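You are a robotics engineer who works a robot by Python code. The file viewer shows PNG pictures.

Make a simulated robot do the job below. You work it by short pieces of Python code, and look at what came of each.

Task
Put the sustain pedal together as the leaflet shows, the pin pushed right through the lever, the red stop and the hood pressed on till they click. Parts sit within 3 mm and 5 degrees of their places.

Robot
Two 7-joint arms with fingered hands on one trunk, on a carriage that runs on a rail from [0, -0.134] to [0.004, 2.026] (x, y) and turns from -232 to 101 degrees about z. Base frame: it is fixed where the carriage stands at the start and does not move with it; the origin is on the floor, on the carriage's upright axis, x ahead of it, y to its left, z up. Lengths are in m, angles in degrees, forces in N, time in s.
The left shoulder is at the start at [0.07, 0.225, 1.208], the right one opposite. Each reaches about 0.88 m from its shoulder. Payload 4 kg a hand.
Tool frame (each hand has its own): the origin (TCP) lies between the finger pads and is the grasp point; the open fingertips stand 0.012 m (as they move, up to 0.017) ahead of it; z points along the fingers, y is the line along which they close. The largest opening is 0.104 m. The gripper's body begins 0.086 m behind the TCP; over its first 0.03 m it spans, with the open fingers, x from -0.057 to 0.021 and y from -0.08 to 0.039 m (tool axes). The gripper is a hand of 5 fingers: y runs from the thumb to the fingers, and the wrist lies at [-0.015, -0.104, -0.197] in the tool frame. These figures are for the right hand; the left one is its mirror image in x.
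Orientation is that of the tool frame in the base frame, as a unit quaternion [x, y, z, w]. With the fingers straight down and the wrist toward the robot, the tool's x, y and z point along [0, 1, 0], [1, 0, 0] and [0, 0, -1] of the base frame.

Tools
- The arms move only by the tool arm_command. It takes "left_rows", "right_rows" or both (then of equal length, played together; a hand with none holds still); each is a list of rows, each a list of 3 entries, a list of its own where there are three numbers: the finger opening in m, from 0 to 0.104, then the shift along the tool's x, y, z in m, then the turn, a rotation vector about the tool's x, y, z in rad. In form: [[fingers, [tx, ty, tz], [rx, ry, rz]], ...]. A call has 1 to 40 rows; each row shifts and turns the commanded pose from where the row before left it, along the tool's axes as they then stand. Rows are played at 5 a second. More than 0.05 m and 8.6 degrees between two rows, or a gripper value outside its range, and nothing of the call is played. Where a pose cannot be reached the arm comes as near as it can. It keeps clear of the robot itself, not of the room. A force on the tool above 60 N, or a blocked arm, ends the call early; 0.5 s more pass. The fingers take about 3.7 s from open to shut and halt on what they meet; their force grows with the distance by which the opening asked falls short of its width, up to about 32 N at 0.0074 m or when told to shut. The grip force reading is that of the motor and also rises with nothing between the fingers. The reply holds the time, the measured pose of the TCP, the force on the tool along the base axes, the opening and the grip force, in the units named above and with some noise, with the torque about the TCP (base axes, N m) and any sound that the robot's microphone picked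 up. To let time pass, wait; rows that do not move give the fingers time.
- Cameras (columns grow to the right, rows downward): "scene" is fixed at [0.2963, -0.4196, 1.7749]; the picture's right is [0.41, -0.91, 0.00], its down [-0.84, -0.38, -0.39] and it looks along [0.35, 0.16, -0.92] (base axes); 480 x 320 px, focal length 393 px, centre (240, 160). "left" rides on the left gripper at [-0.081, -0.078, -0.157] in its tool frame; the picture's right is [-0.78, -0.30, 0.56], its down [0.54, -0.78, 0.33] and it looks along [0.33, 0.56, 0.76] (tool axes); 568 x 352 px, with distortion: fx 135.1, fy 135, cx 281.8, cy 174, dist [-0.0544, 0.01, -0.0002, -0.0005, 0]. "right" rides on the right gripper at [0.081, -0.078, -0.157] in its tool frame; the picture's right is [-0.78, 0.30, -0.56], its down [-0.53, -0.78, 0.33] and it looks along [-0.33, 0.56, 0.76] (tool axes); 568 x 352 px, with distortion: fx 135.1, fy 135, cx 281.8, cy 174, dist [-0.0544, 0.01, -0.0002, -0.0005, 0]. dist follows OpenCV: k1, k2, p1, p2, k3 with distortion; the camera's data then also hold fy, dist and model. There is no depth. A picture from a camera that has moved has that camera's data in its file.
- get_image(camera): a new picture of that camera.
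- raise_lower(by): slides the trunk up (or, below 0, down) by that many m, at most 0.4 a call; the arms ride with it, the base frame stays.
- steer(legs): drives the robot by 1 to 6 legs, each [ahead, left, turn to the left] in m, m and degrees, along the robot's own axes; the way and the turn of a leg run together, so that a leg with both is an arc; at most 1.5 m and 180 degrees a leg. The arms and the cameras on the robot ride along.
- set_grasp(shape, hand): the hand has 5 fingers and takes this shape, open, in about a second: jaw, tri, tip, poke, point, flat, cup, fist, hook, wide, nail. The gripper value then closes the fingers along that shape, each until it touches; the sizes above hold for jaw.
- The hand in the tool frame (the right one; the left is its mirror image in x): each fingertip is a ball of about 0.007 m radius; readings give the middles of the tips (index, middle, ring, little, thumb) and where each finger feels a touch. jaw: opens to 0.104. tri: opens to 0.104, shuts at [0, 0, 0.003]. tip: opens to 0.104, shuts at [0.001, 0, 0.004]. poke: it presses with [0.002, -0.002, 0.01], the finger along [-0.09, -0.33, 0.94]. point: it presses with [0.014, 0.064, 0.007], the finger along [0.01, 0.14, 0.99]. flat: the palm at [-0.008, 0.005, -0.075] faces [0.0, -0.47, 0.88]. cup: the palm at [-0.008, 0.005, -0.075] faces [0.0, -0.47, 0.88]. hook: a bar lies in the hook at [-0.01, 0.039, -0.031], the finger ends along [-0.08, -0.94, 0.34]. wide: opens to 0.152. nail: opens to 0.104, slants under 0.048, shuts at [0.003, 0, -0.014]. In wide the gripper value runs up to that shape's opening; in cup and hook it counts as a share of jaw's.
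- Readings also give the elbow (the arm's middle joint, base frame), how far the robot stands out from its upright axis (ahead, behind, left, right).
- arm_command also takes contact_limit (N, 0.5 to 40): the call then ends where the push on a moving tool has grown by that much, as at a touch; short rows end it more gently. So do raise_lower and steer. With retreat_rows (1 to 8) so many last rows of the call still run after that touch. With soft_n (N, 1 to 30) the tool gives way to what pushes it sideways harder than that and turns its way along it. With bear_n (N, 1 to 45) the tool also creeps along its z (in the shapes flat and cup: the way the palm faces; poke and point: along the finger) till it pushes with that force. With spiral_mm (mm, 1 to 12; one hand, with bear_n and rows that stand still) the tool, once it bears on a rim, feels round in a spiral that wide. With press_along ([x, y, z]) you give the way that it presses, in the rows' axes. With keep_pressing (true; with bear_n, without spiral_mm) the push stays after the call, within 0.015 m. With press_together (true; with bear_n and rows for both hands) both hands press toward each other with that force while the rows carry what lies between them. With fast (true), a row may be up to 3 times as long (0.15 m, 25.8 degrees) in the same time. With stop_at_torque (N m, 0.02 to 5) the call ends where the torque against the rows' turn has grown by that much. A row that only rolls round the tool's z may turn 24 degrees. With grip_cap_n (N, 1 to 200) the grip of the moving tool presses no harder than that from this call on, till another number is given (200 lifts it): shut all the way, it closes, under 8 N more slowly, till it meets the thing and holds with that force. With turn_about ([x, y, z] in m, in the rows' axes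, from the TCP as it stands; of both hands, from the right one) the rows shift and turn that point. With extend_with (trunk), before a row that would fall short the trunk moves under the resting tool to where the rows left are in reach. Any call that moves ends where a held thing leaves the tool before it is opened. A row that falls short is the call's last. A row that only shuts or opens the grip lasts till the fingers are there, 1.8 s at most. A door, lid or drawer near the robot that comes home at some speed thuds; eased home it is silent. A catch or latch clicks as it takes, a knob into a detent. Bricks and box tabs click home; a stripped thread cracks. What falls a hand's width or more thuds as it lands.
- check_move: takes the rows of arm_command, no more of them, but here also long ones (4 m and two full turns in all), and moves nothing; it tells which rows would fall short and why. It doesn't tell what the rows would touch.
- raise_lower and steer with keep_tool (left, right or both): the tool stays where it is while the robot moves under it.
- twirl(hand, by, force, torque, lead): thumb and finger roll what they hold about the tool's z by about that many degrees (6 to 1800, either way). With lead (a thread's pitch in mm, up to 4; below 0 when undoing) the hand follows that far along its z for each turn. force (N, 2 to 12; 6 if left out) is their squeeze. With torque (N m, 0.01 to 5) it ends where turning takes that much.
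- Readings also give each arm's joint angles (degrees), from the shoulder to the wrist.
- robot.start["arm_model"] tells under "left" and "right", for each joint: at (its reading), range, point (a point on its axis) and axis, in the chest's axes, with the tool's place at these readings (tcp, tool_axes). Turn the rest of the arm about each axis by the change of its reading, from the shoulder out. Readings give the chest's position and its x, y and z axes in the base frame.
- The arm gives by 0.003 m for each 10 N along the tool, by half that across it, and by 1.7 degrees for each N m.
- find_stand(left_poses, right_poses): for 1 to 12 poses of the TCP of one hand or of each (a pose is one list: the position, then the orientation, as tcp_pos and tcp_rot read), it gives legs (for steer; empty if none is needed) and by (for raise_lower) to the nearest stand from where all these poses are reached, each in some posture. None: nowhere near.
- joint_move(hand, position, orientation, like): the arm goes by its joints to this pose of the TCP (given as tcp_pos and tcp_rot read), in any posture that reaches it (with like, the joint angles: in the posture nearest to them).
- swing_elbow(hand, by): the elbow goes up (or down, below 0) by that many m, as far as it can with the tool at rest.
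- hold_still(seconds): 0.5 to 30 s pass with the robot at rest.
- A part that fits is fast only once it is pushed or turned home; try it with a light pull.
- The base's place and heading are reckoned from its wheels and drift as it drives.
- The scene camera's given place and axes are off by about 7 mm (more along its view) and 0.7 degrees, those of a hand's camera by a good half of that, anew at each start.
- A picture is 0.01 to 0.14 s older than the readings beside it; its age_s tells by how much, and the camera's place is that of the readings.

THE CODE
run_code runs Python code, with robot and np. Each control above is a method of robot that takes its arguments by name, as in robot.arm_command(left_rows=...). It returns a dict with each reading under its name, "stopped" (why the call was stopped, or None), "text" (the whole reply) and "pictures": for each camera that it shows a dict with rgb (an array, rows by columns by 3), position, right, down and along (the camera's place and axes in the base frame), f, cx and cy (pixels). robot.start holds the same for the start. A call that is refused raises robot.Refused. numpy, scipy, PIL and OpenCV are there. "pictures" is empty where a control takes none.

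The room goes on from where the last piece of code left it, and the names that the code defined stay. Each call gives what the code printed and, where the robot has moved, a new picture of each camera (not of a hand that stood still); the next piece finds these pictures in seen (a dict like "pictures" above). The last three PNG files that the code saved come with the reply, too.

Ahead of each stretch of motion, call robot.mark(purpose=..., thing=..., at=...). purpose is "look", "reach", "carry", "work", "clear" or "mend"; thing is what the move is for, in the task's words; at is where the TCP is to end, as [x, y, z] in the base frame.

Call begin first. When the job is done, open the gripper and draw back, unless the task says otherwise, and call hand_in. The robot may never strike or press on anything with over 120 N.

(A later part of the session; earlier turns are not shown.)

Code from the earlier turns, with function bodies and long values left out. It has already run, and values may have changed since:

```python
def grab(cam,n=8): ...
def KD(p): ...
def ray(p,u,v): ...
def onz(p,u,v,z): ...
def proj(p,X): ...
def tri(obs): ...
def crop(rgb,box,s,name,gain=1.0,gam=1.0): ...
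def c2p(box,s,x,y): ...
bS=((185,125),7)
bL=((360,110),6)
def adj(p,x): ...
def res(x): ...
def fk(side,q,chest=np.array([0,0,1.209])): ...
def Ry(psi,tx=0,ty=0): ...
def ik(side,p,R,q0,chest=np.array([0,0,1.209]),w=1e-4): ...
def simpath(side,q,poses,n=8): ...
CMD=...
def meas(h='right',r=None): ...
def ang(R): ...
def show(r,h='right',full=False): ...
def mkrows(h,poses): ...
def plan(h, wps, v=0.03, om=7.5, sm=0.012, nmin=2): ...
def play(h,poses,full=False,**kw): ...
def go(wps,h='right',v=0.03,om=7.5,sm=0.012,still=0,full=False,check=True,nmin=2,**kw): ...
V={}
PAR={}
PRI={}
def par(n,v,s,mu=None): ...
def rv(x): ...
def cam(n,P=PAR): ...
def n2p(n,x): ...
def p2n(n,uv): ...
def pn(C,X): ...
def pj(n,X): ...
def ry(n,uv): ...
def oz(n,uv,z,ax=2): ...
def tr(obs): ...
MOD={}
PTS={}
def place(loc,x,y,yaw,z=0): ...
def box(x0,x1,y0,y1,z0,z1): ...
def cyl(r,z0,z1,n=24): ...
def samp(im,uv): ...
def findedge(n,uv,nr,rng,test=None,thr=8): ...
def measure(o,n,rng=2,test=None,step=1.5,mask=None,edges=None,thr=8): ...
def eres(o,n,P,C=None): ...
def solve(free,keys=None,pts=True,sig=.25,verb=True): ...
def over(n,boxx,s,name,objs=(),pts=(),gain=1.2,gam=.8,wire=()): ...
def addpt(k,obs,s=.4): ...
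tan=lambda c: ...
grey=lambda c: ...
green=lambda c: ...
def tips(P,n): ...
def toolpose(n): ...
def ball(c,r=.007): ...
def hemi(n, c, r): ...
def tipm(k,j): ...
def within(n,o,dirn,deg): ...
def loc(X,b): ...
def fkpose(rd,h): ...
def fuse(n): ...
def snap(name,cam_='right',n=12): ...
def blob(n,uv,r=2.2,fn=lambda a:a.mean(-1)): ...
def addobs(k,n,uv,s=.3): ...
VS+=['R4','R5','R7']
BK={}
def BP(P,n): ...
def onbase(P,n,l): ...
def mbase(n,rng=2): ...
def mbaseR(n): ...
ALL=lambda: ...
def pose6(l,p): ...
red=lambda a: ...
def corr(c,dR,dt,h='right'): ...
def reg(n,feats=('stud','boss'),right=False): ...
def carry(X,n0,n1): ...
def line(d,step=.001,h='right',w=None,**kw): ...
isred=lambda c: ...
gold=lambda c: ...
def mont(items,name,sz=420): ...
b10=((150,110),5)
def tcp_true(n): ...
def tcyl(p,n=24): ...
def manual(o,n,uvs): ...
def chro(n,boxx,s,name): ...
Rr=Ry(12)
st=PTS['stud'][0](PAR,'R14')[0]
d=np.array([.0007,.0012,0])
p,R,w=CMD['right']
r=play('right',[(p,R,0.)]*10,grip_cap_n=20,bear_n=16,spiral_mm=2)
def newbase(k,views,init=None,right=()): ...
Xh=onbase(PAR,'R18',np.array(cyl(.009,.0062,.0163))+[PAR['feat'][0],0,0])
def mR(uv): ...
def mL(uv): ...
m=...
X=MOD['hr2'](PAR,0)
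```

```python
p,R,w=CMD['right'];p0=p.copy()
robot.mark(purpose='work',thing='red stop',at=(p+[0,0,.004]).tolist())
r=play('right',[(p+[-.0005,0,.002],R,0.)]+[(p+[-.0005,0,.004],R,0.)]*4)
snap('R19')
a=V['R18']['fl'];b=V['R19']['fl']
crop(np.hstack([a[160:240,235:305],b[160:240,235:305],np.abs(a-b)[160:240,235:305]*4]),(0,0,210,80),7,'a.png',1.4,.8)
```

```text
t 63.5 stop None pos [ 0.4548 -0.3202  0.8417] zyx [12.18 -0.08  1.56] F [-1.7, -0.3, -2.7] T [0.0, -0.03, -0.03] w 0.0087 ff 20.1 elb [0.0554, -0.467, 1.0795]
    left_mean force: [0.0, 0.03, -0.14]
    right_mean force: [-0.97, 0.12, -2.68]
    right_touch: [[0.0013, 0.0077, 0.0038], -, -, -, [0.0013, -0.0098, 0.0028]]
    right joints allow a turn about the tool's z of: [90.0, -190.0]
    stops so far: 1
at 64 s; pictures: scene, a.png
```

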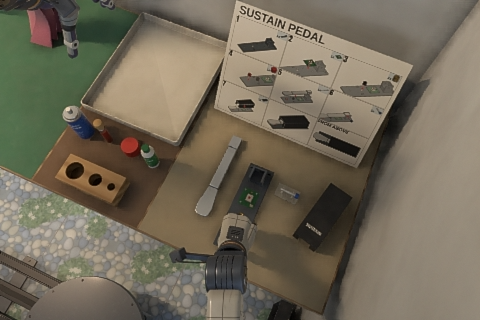

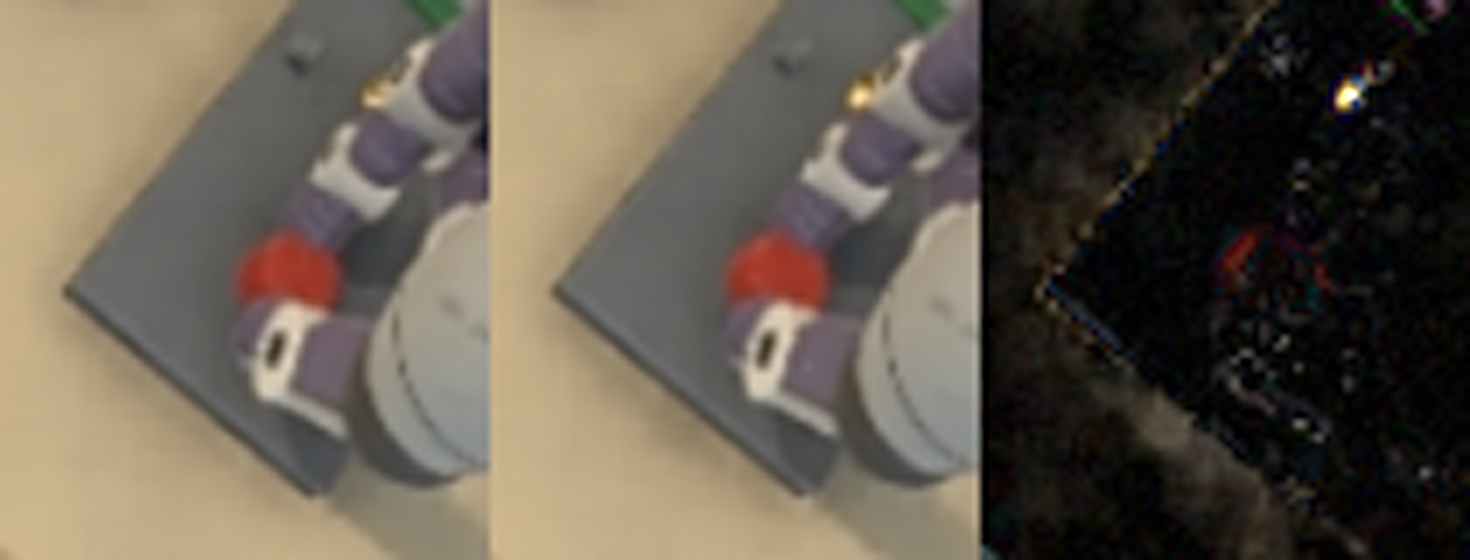

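```python
mont([(n,[.70,-.218,.832],.028,dict(gain=1.3)) for n in('S0','R4','R5','R10','R11','R14','R15','R12','R16')],'a.png',480)
crop(V['R15']['fl'],(150,30,280,85),10,'b.png',1.3,.8)
crop(V['R10']['fl'],(240,10,500,210),5.5,'c.png',1.4,.8)
```

```text
at 64 s; pictures: a.png, b.png, c.png
```

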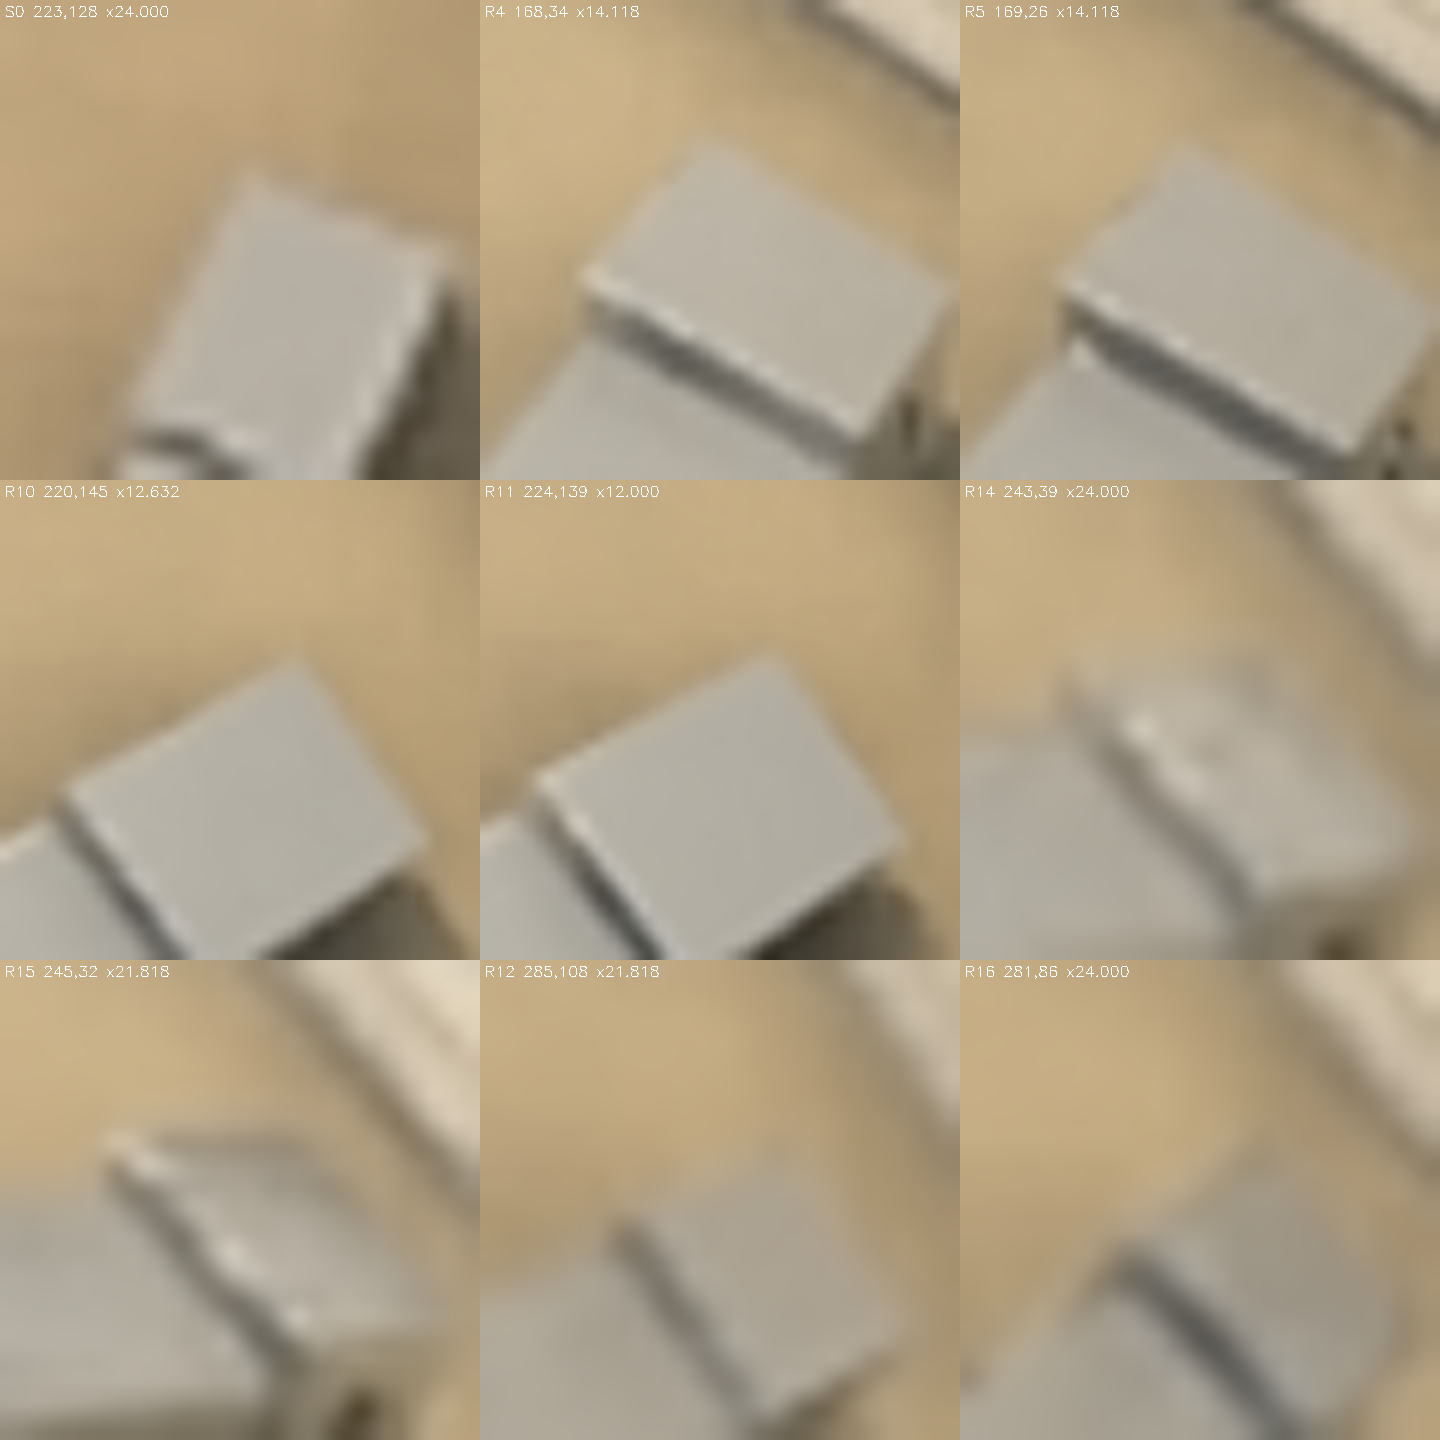

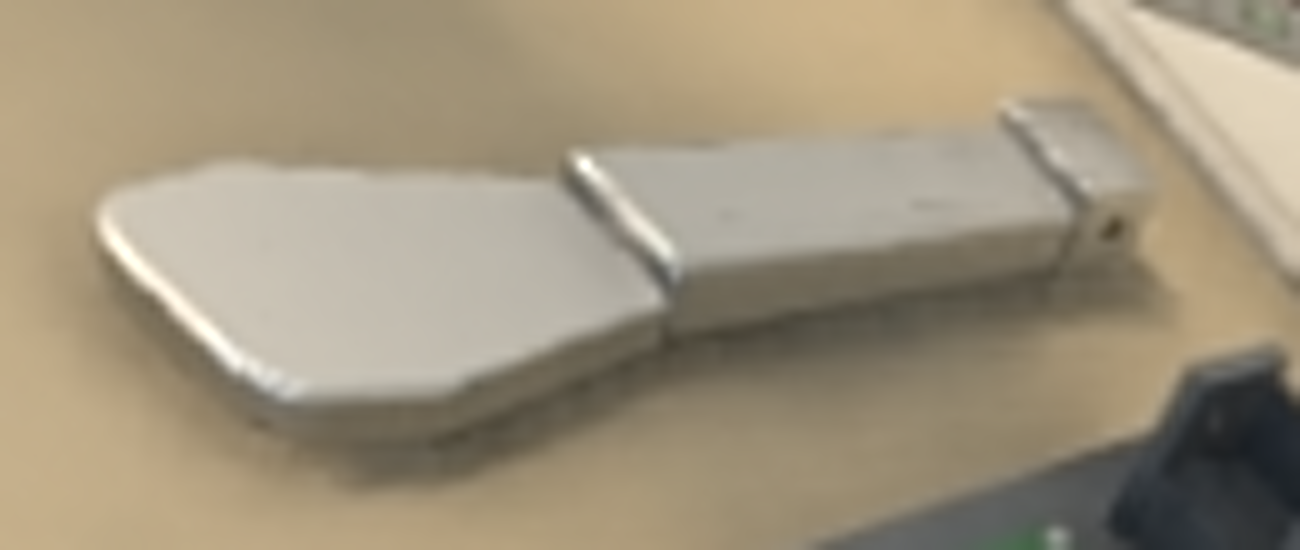

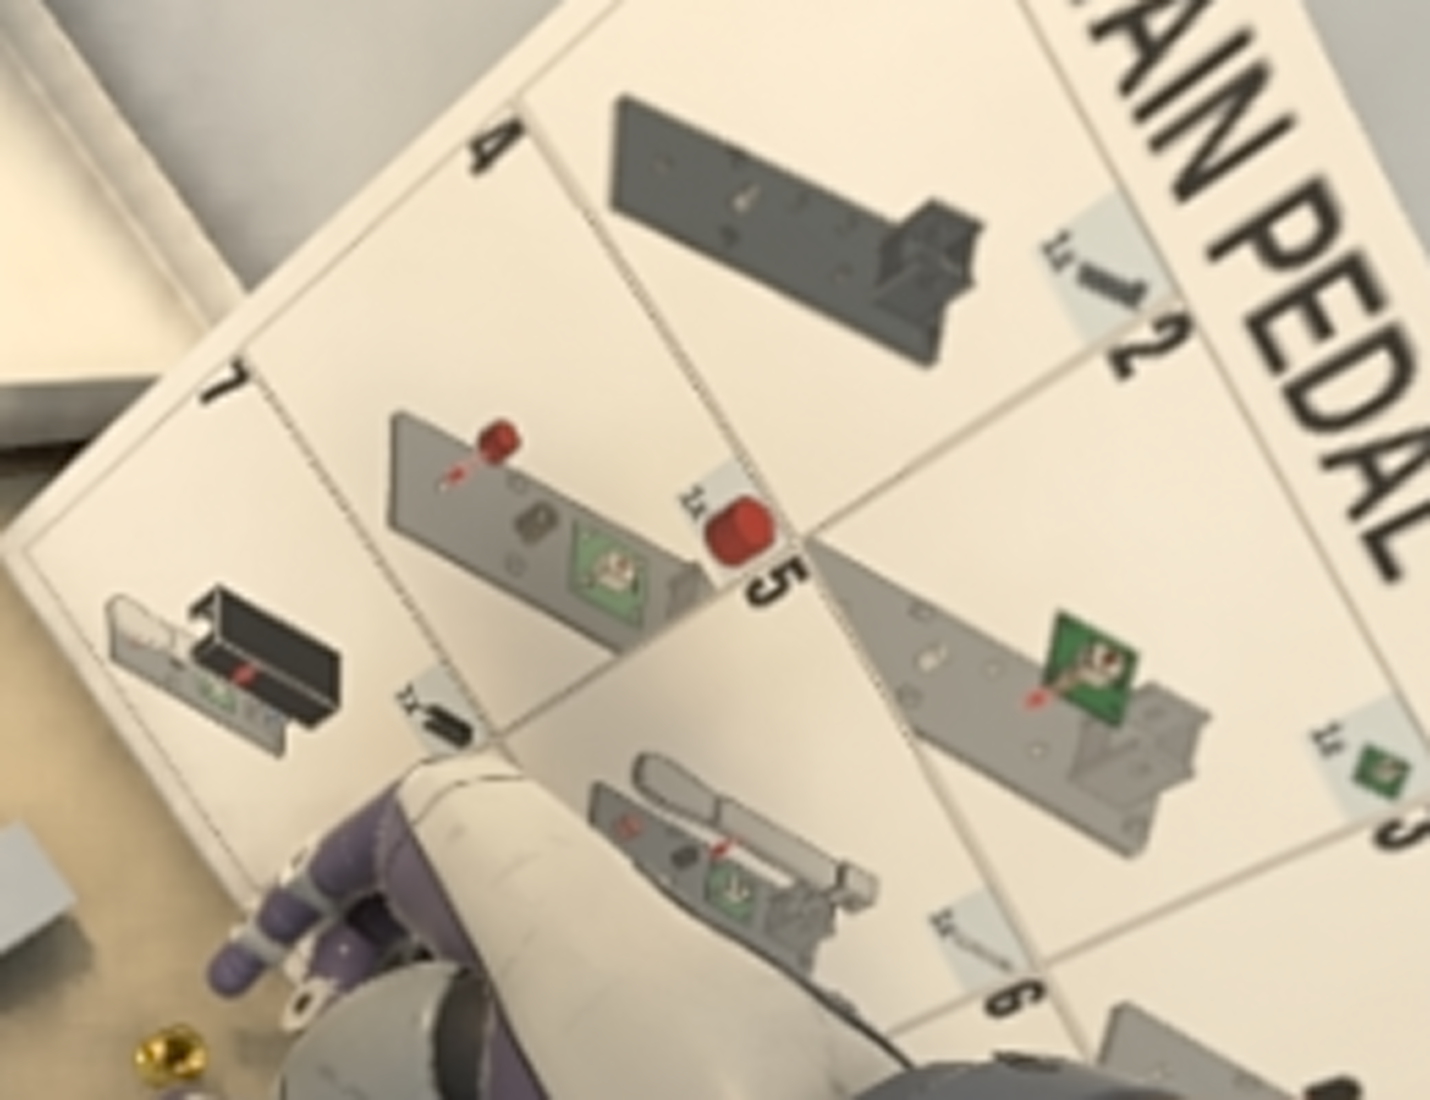

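```python
par('lev',[.684,-.226,.831,0,-.02,0],[.01,.01,.005,.1,.03,.005])
par('lg',[.0135,.0135,.011,.011,.011,.14,.006,.006],[.003,.003,.002,.003,.003,.02,.003,.003]) # a,b,halfw,h0,h1,L,s0,s1
LP={'hFL':lambda g:[g[1],g[2],g[4]],'hFR':lambda g:[g[1],-g[2],g[4]],'hNL':lambda g:[-g[0],g[2],g[4]],'hNR':lambda g:[-g[0],-g[2],g[4]],'hole':lambda g:[0,-g[2],0],
'sNL':lambda g:[-g[5],g[2],g[7]],'sNR':lambda g:[-g[5],-g[2],g[7]],'sNRb':lambda g:[-g[5],-g[2],-g[6]],'hNRb':lambda g:[-g[0],-g[2],-g[3]],'hFRb':lambda g:[g[1],-g[2],-g[3]]}
def C(n,o,s,off=(0,0)): return lambda x,y:(n,c2p(o,s,x-off[0],y-off[1]))
r10=C('R10',(220,145),12.632,(0,480));r11=C('R11',(224,139),12,(480,480));r4=C('R4',(168,34),14.118,(480,0));r5=C('R5',(169,26),14.118,(960,0));s0=C('S0',(223,128),24)
r15=C('R15',(150,30),10);r14=C('R14',(140,40),6);r5b=C('R5',(140,50),6);r3=C('R3',(130,80),6);s0b=C('S0',*bS);l0=C('L0',*bL)
LO={'hFL':[r10(296,648),r11(775,645),r4(708,133),r5(1185,138),s0(245,168),r15(1090,102)],'hFR':[r10(435,845),r11(912,848),r4(955,290),s0(452,252),r15(1152,188)],
'hNL':[r10(60,793),r11(528,780),r4(575,275),r5(1052,282),r15(1000,103)],'hNR':[r4(862,440),r5(1355,455),r15(1088,198),('R10',c2p(*b10,431,372))],
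'hole':[r15(1113,228),r14(711,113),r4(910,420),r5(1398,450)],'sNL':[r15(573,150),r14(399,86),r3(85,314),s0b(172,414),l0(253,633)],'sNR':[r15(682,272),r14(456,153),r5b(108,405),r3(221,352),s0b(234,440),l0(306,616)],
'sNRb':[r15(668,345),r14(452,192)],'hNRb':[r15(1065,280)],'hFRb':[r15(1135,255)]}
for k,o in LO.items():PTS['l_'+k]=(lambda P,n,k=k:pose6([LP[k](P['lg'])],P['lev']),[(n,p2n(n,uv)[0],.4) for n,uv in o])
solve(['lev','lg'],[],pts=['l_'+k for k in LO])
hub=lambda g:box(-g[0],g[1],-g[2],g[2],-g[3],g[4]);shaft=lambda g:box(-g[5],-g[0],-g[2],g[2],-g[6],g[7])
wi=[0,1,2,3,0,4,5,1,5,6,2,6,7,3,7,4]
Hb=pose6(hub(PAR['lg']),PAR['lev']);Sb=pose6(shaft(PAR['lg']),PAR['lev'])
over('R15',(150,30,280,85),10,'a.png',wire=[Hb[wi],Sb[wi]])
for c in[(97,215),(225,160),(285,402),(445,392),(560,182),(660,300)]:
    X=oz(*r15(*c),.829);print(X.round(4),loc(X,PAR['lev'][[0,1,3]]).round(4))
mont([(n,[.632,-.32,.845],.036,dict(gain=2.2)) for n in('R10','R11','R14','R15')],'b.png',700)
```

```text
lev [ 0.6939 -0.2261  0.8283  0.0024 -0.0208 -0.001 ] +- [0.001  0.0002 0.0006 0.0025 0.0106 0.0047]
lg [0.018  0.0143 0.0127 0.0091 0.0088 0.136  0.0062 0.0067] +- [0.001  0.0009 0.0001 0.0009 0.0006 0.0011 0.0014 0.0014]
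[ 0.4796 -0.2144  0.829 ] [-0.2142  0.0122]
[ 0.5034 -0.2075  0.829 ] [-0.1905  0.019 ]
[ 0.4792 -0.2451  0.829 ] [-0.2147 -0.0185]
[ 0.5016 -0.2485  0.829 ] [-0.1923 -0.0219]
[ 0.5547 -0.2159  0.829 ] [-0.1391  0.0105]
[ 0.5521 -0.24    0.829 ] [-0.1418 -0.0136]
at 64 s; pictures: a.png, b.png
```

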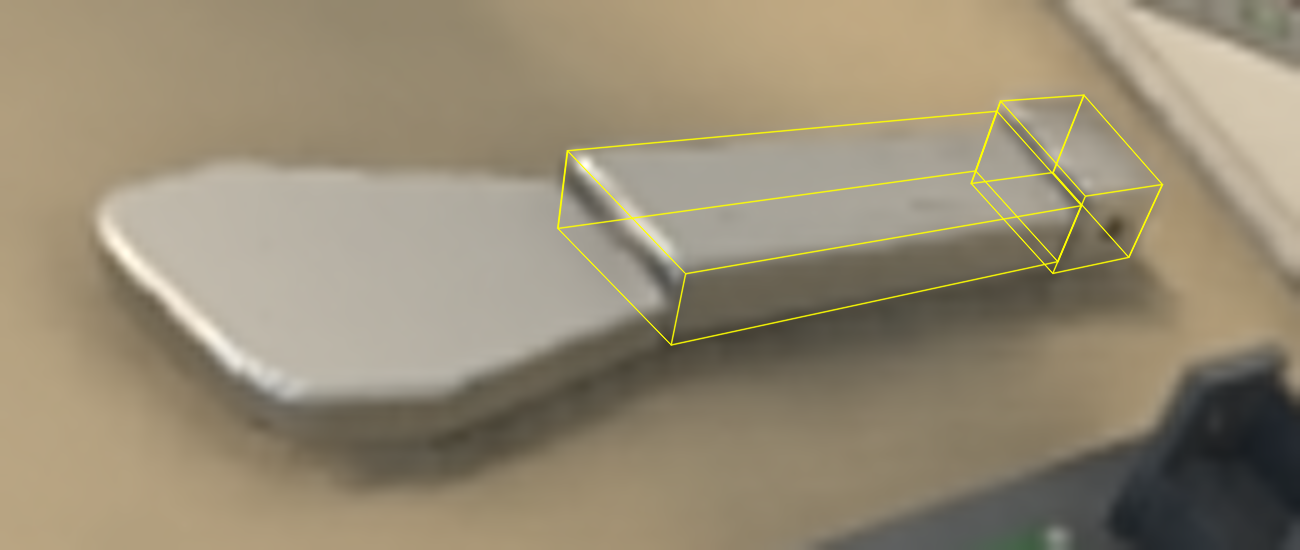

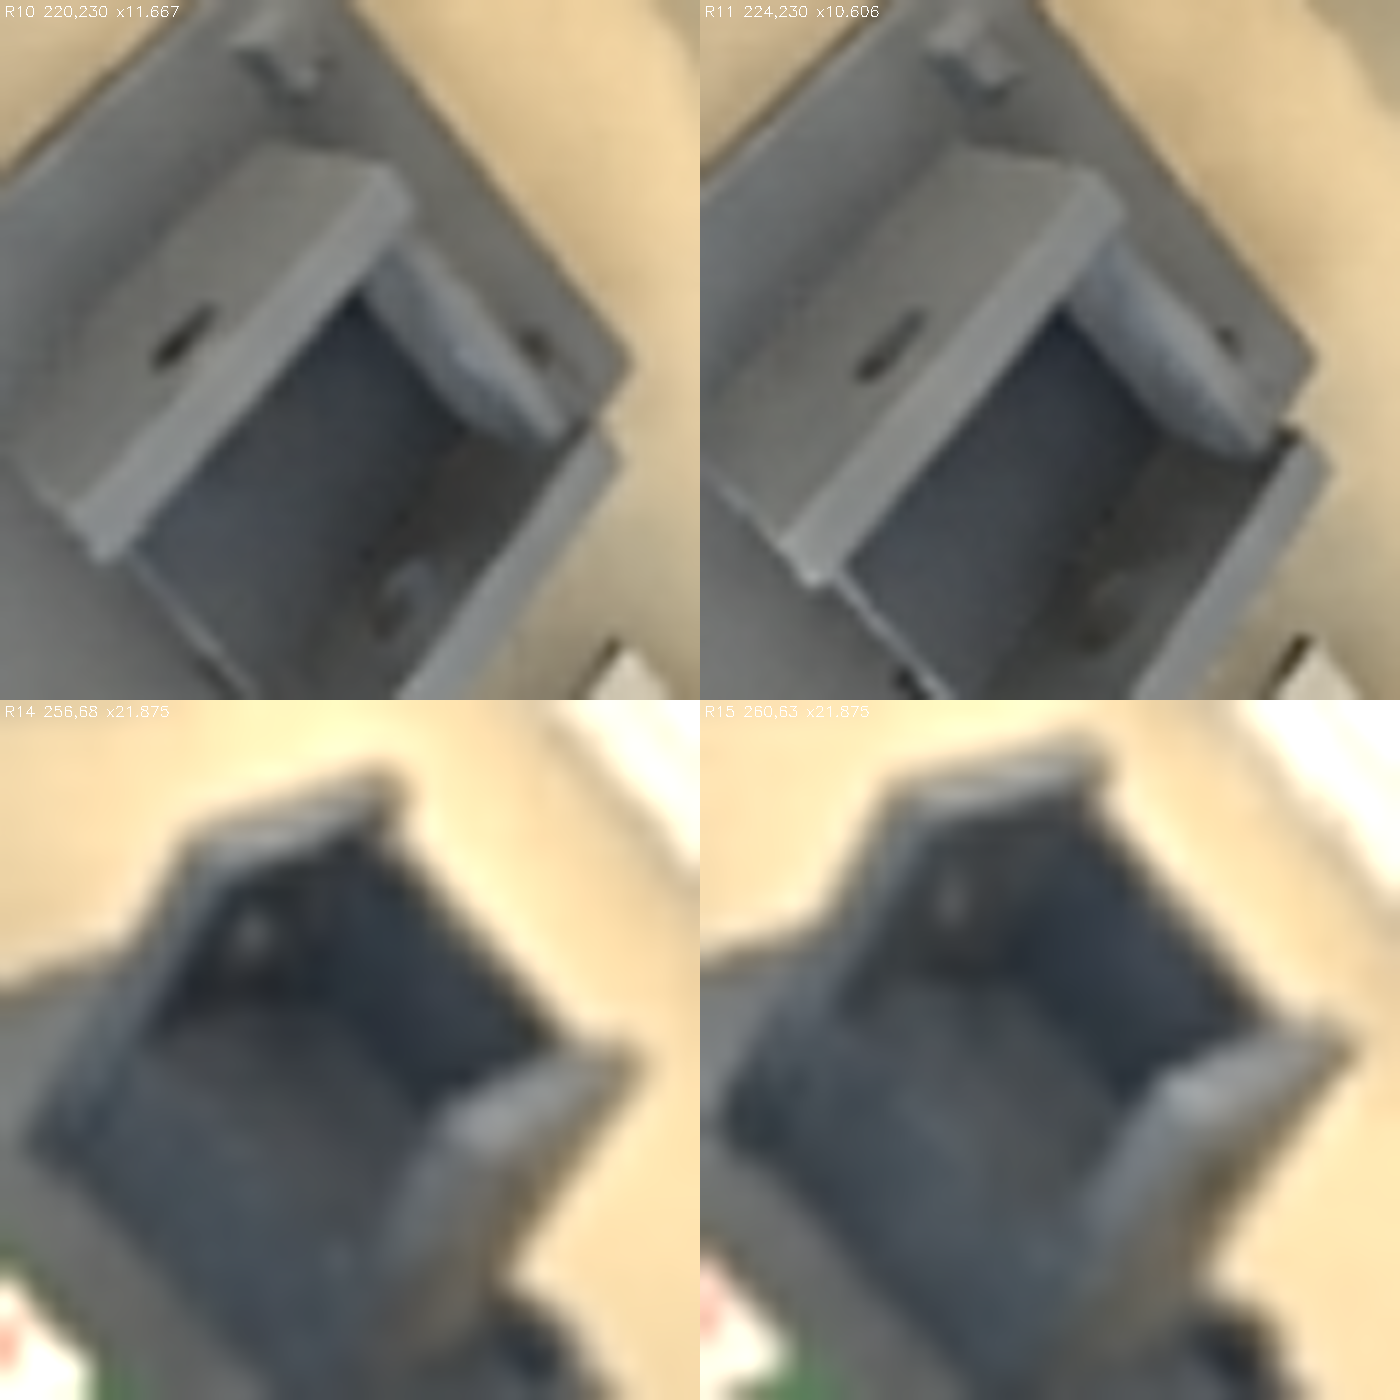

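```python
par('tw',[.07,.108,.019,.014,.036,.088,.024,.104,.03,.016],[.01,.01,.003,.003,.01,.01,.01,.01,.01,.01]) # x0,x1,yo,yi,ztop,hx,hz,xr,zr,zs
TP={'Lof':lambda g:[g[1],g[2],g[4]],'Lif':lambda g:[g[1],g[3],g[4]],'Lon':lambda g:[g[0],g[2],g[4]],'Lin':lambda g:[g[0],g[3],g[4]],
'Rof':lambda g:[g[1],-g[2],g[4]],'Rif':lambda g:[g[1],-g[3],g[4]],'Ron':lambda g:[g[0],-g[2],g[4]],'Rin':lambda g:[g[0],-g[3],g[4]],
'hLo':lambda g:[g[5],g[2],g[6]],'hLi':lambda g:[g[5],g[3],g[6]],'hRi':lambda g:[g[5],-g[3],g[6]],'Lofb':lambda g:[g[1],g[2],.0065],'Lonb':lambda g:[g[0],g[2],.0065],'Ronb':lambda g:[g[0],-g[2],.0065],
'wbR':lambda g:[g[7],-g[3],g[9]],'wtR':lambda g:[g[7],-g[3],g[8]],'fR':lambda g:[g[0],-g[3],g[9]],'fL':lambda g:[g[0],g[3],g[9]]}
r10=C('R10',(220,230),11.667);r11=C('R11',(224,230),10.606,(700,0));r14=C('R14',(256,68),21.875,(0,700));r15=C('R15',(260,63),21.875,(700,700));r4=C('R4',(216,84),10.417,(0,500));r5=C('R5',(218,79),10,(500,500))
l3=C('L3',(433,151),19.231,(1000,500));l0=C('L0',(406,164),19.231,(500,0))
TO={'Lof':[r10(385,165),r11(1095,168),r14(380,765),r4(205,550)],'Lif':[r10(416,205),r11(1128,212),r14(410,790),r4(232,565)],'Lon':[r10(66,520),r11(778,545),r14(185,835),r15(888,785),r4(135,712),r5(650,698)],
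'Lin':[r10(100,565),r11(815,592),r4(175,732),r5(688,716)],'Rif':[r10(592,420),r11(1302,432),r4(408,668),r5(915,662)],'Rof':[r10(623,460),r11(1335,470),r14(648,1062),r15(1363,1042),r4(438,685),r5(943,678)],
'Rin':[r14(445,1115),r15(1160,1085),r4(368,828),r5(885,818)],'Ron':[r14(480,1150),r15(1195,1120),r4(402,845),r5(918,835)],
'hLo':[r10(185,338),r11(890,348),l3(1248,865),l0(735,355)],'hRi':[r10(400,603),r11(1108,612),r4(358,800)],'hLi':[r14(252,935),r15(952,900)],
'Lofb':[r10(275,140),r11(960,140)],'Lonb':[r4(82,872)],'Ronb':[r4(318,982)],'wbR':[r10(462,420),r11(1158,422)],'wtR':[r10(550,445),r11(1252,458)]}
for k,o in TO.items():PTS['t_'+k]=(lambda P,n,k=k:onbase(P,n,TP[k](P['tw'])),[(n,p2n(n,uv)[0],.4) for n,uv in o])
solve(['tw'],[],pts=['t_'+k for k in TO])
for k in('hLo','hRi','hLi'):print(k,[(n,((pn(cam(n),PTS['t_'+k][0](PAR,n))[0]-x)*V[n]['f']).round(1).tolist()) for n,x,s in PTS['t_'+k][1]])
def towerw(n):
    g=PAR['tw'];W=[np.array(box(g[0],g[1],s*g[3],s*g[2],.0065,g[4]))[wi] for s in(1,-1)]+[np.array(box(g[7],g[1],-g[3],g[3],g[9],g[8]))[wi],np.array(box(g[0],g[7],-g[3],g[3],.0065,g[9]))[wi]]
    a=np.linspace(0,2*np.pi,13);W+=[np.stack([g[5]+.003*np.cos(a),a*0+y,g[6]+.003*np.sin(a)],1) for y in(g[2],g[3],-g[3],-g[2])]
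    return [onbase(PAR,n,w) for w in W]
mont([(n,[.632,-.32,.845],.036,dict(gain=2.2,wire=towerw(n))) for n in('R10','R4','R14','R5')],'b.png',700)
```

```text
tw [0.0639 0.0987 0.018  0.0135 0.0428 0.0787 0.0337 0.0947 0.0396 0.022 ] +- [0.0001 0.0001 0.0001 0.0001 0.0002 0.0002 0.0004 0.0002 0.0006 0.0007]
hLo [('R10', [-0.6, 0.1]), ('R11', [-0.5, -0.1]), ('L3', [-0.5, -0.4]), ('L0', [-0.0, 0.1])]
hRi [('R10', [-0.3, -0.3]), ('R11', [-0.3, -0.2]), ('R4', [0.6, -0.2])]
hLi [('R14', [0.2, -0.8]), ('R15', [0.2, -0.8])]
at 64 s; pictures: b.png
```

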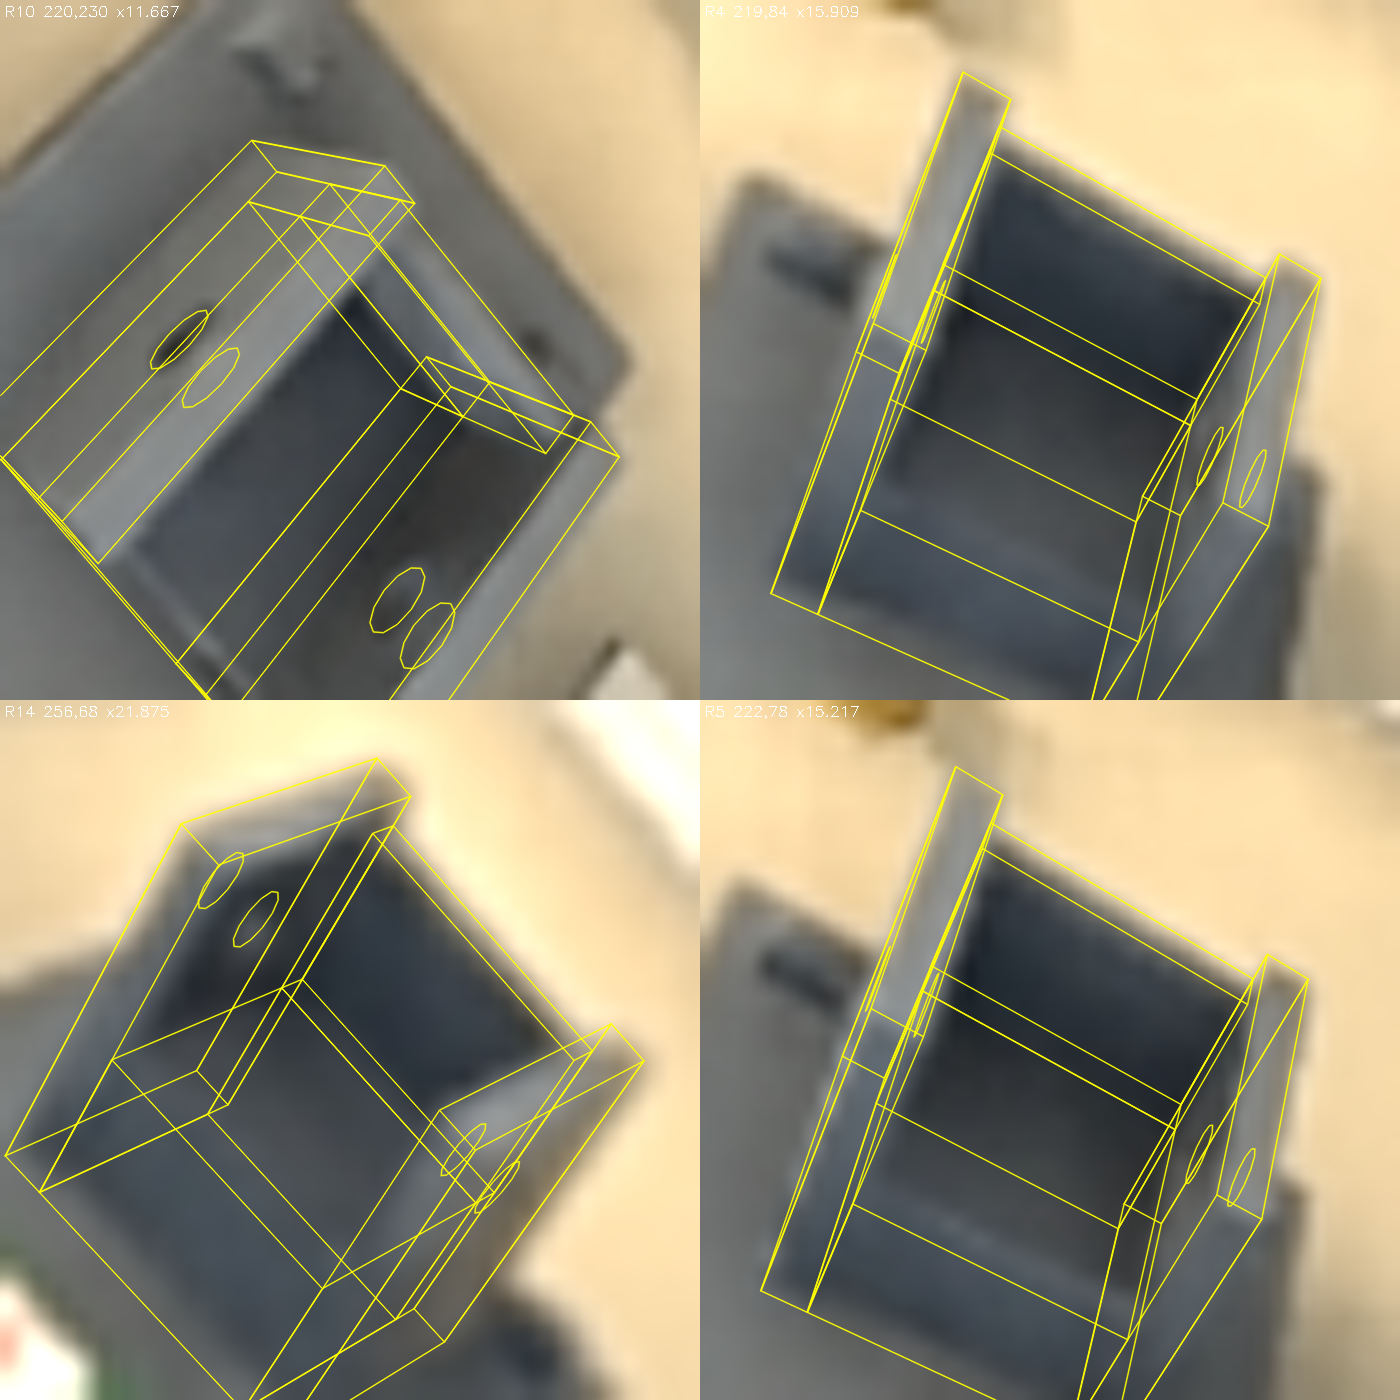

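```python
PRI['lev'][0][4]=0;PRI['lev'][1][4]=.0005;PAR['lev'][4]=0
solve(['lev','lg'],[],pts=['l_'+k for k in LO])
def chk(wps,h='right',**kw):
    poses=plan(h,wps,v=.06,om=20,sm=0);print(len(poses),robot.check_move(**{h+'_rows':mkrows(h,poses)})['text'].split('\nright fingertips')[0])
for ps in(-90,90):
    chk([([.455,-.32,.89],Rr,.04),([.603,-.226,.89],Ry(ps),None),([.603,-.226,.833],None,None),([.53,-.32,.89],None,None),([.53,-.32,.857],None,None)])
chk([([.455,-.32,.89],Rr,.04),([.592,-.506,.9],Ry(-104),None),([.592,-.506,.85],None,None),([.58,-.32,.92],Ry(-90),None),([.58,-.32,.857],None,None)])
```

```text
lev [ 0.6943 -0.226   0.8281  0.0041 -0.     -0.0007] +- [0.001  0.0002 0.0006 0.0024 0.0005 0.0046]
lg [0.0186 0.0142 0.0127 0.0086 0.0089 0.1365 0.0085 0.0043] +- [0.001  0.001  0.0001 0.0009 0.0006 0.001  0.0008 0.0007]
12 every row is in reach
11 every row is in reach
14 every row is in reach
at 64 s; pictures: scene
```

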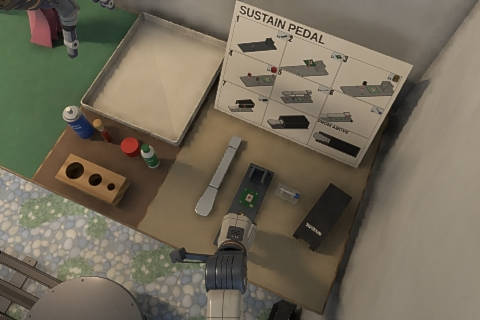

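```python
p,R,w=CMD['right'];p=p+[0,0,-.003]
robot.mark(purpose='clear',thing='red stop',at=[p[0],p[1],.88])
r=play('right',[(p,R,0.),(p,R,.03)])
r=go([(p+[0,0,.04],Ry(8),.06)],v=.02)
lv=pose6([[-.092,0,0]],PAR['lev'])[0];Rl=Ry(-90+np.degrees(PAR['lev'][3]))
robot.mark(purpose='reach',thing='lever',at=[lv[0],lv[1],.833])
show(robot.set_grasp(shape='tri',hand='right'))
r=go([([lv[0],lv[1],.885],Rl,.04),([lv[0],lv[1],.852],Rl,.04)],v=.02)
print(r['right_fingertips'],r['right_joint angles'])
snap('R20');snap('S20','scene');snap('L20','left')
Hb=pose6(hub(PAR['lg']),PAR['lev']);Sb=pose6(shaft(PAR['lg']),PAR['lev'])
over('R20',(130,60,370,260),6,'a.png',wire=[Hb[wi],Sb[wi]],gain=1.4)
```

```text
t 65.0 stop None pos [ 0.454  -0.3206  0.8402] zyx [12.34 -0.17  1.48] F [-0.1, 0.0, -0.3] T [0.0, -0.02, -0.02] w 0.0319 ff 0.0 elb [0.0548, -0.4681, 1.0788]
    right_touch: [-, -, -, -, [0.0032, -0.0272, 0.0111]]
    right joints allow a turn about the tool's z of: [90.0, -190.0]
    stops so far: 1
t 66.6 stop None pos [ 0.454  -0.32    0.8797] zyx [ 8.11  0.24 -0.1 ] F [1.1, 1.1, -0.6] T [-0.04, 0.04, 0.02] w 0.0593 ff 0.0 elb [0.0579, -0.476, 1.0918]
    right joints allow a turn about the tool's z of: [80.0, -200.0]
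    stops so far: 1
t 67.5 stop None pos [ 0.454  -0.3202  0.8795] zyx [ 8.19  0.24 -0.1 ] F [0.8, -0.3, 0.3] T [0.0, -0.02, -0.05] w 0.1014 ff 0.0 elb [0.0579, -0.476, 1.0918]
    stops so far: 1
t 71.5 stop None pos [ 0.6047 -0.2267  0.8504] zyx [-90.   0.  -0.] F [0.3, -0.4, 0.1] T [-0.01, 0.02, 0.0] w 0.0389 ff 0.1 elb [0.2902, -0.1647, 0.9485]
    right joints allow a turn about the tool's z of: [90.0, -240.0]
    stops so far: 1
[[0.0089, 0.0273, 0.0035], [-0.0092, 0.0274, 0.0041], [-0.0254, -0.007, -0.0554], [-0.0353, -0.0076, -0.0612], [0.0005, -0.0274, 0.0031]] [36.5, 2.5, -8.7, 76.1, -32.4, -112.5, 82.8]
at 71 s; pictures: scene, right, a.png
```

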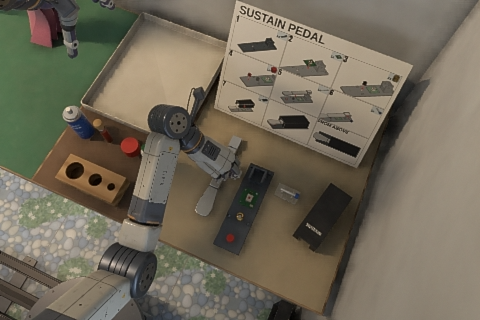

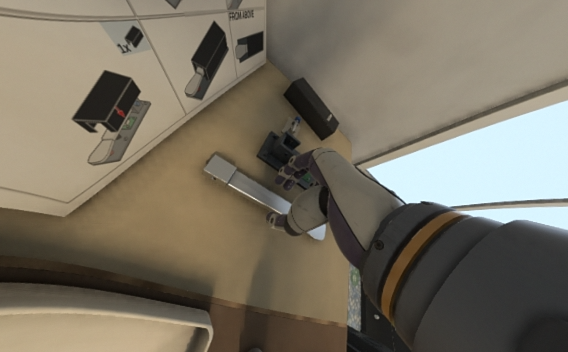

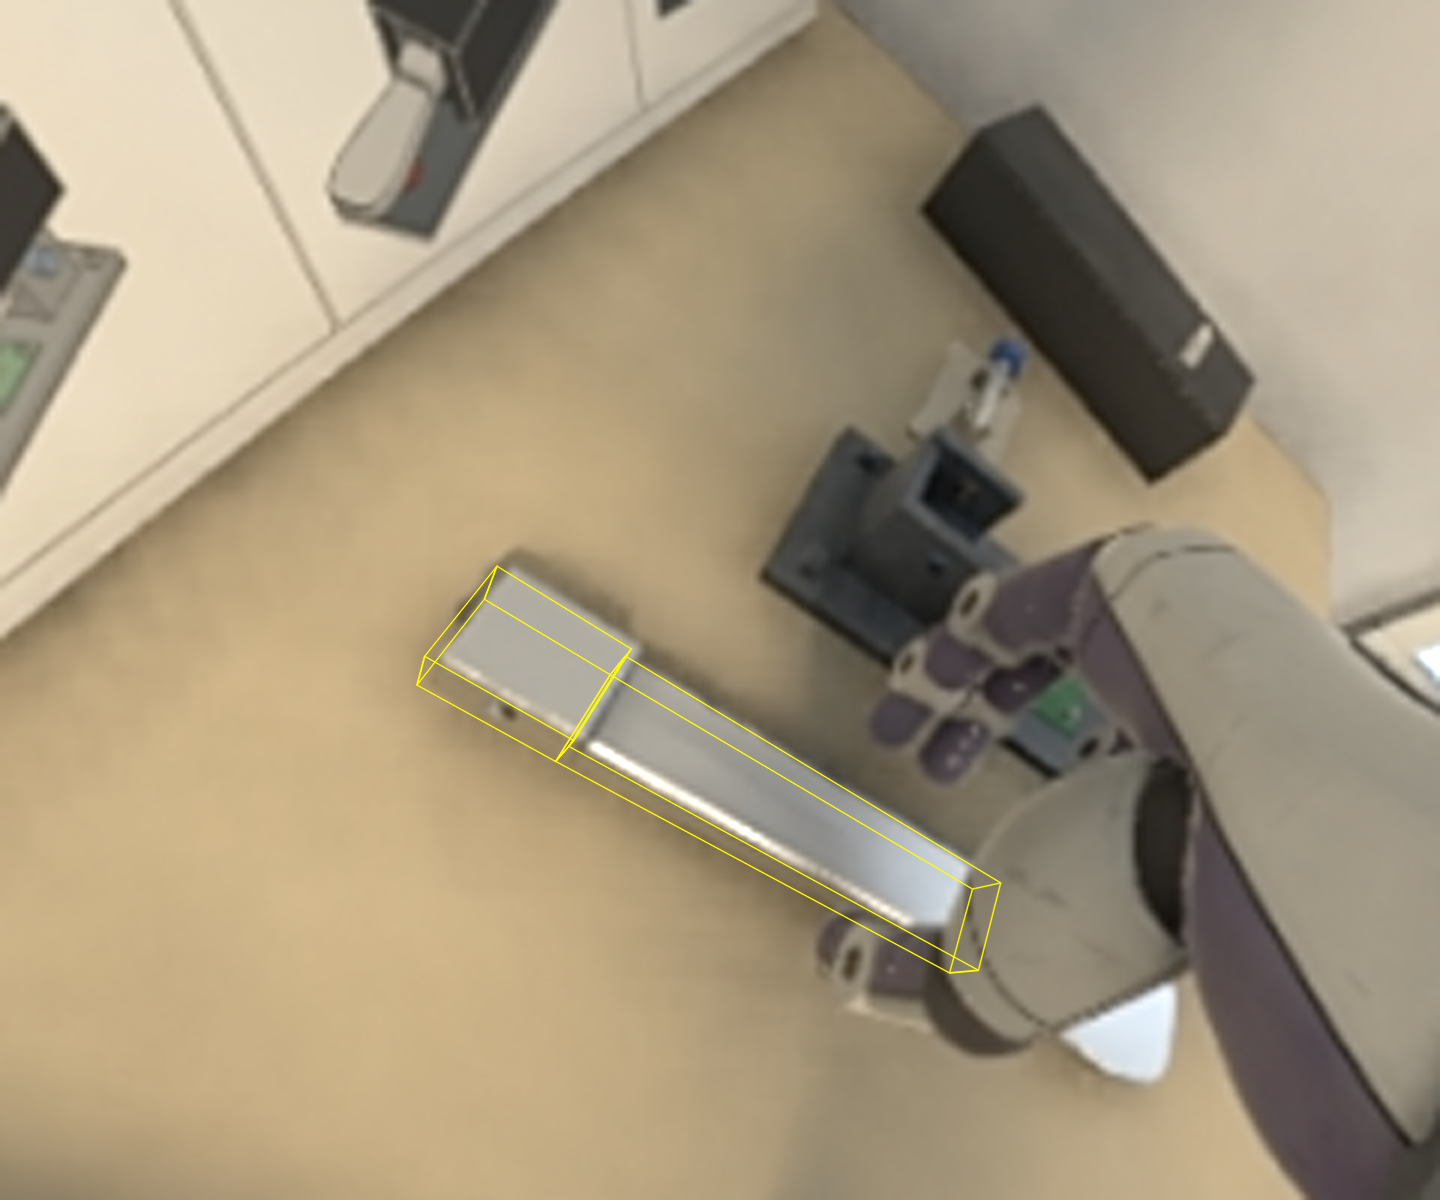

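```python
mont([('R20',[.69,-.226,.83],.03,dict(gain=1.4)),('R20',[.628,-.32,.845],.045,dict(gain=2.3))],'a.png',700)
crop(V['S20']['fl'],(185,125,365,285),7,'b.png',1.3,.8)
```

```text
at 71 s; pictures: a.png, b.png
```

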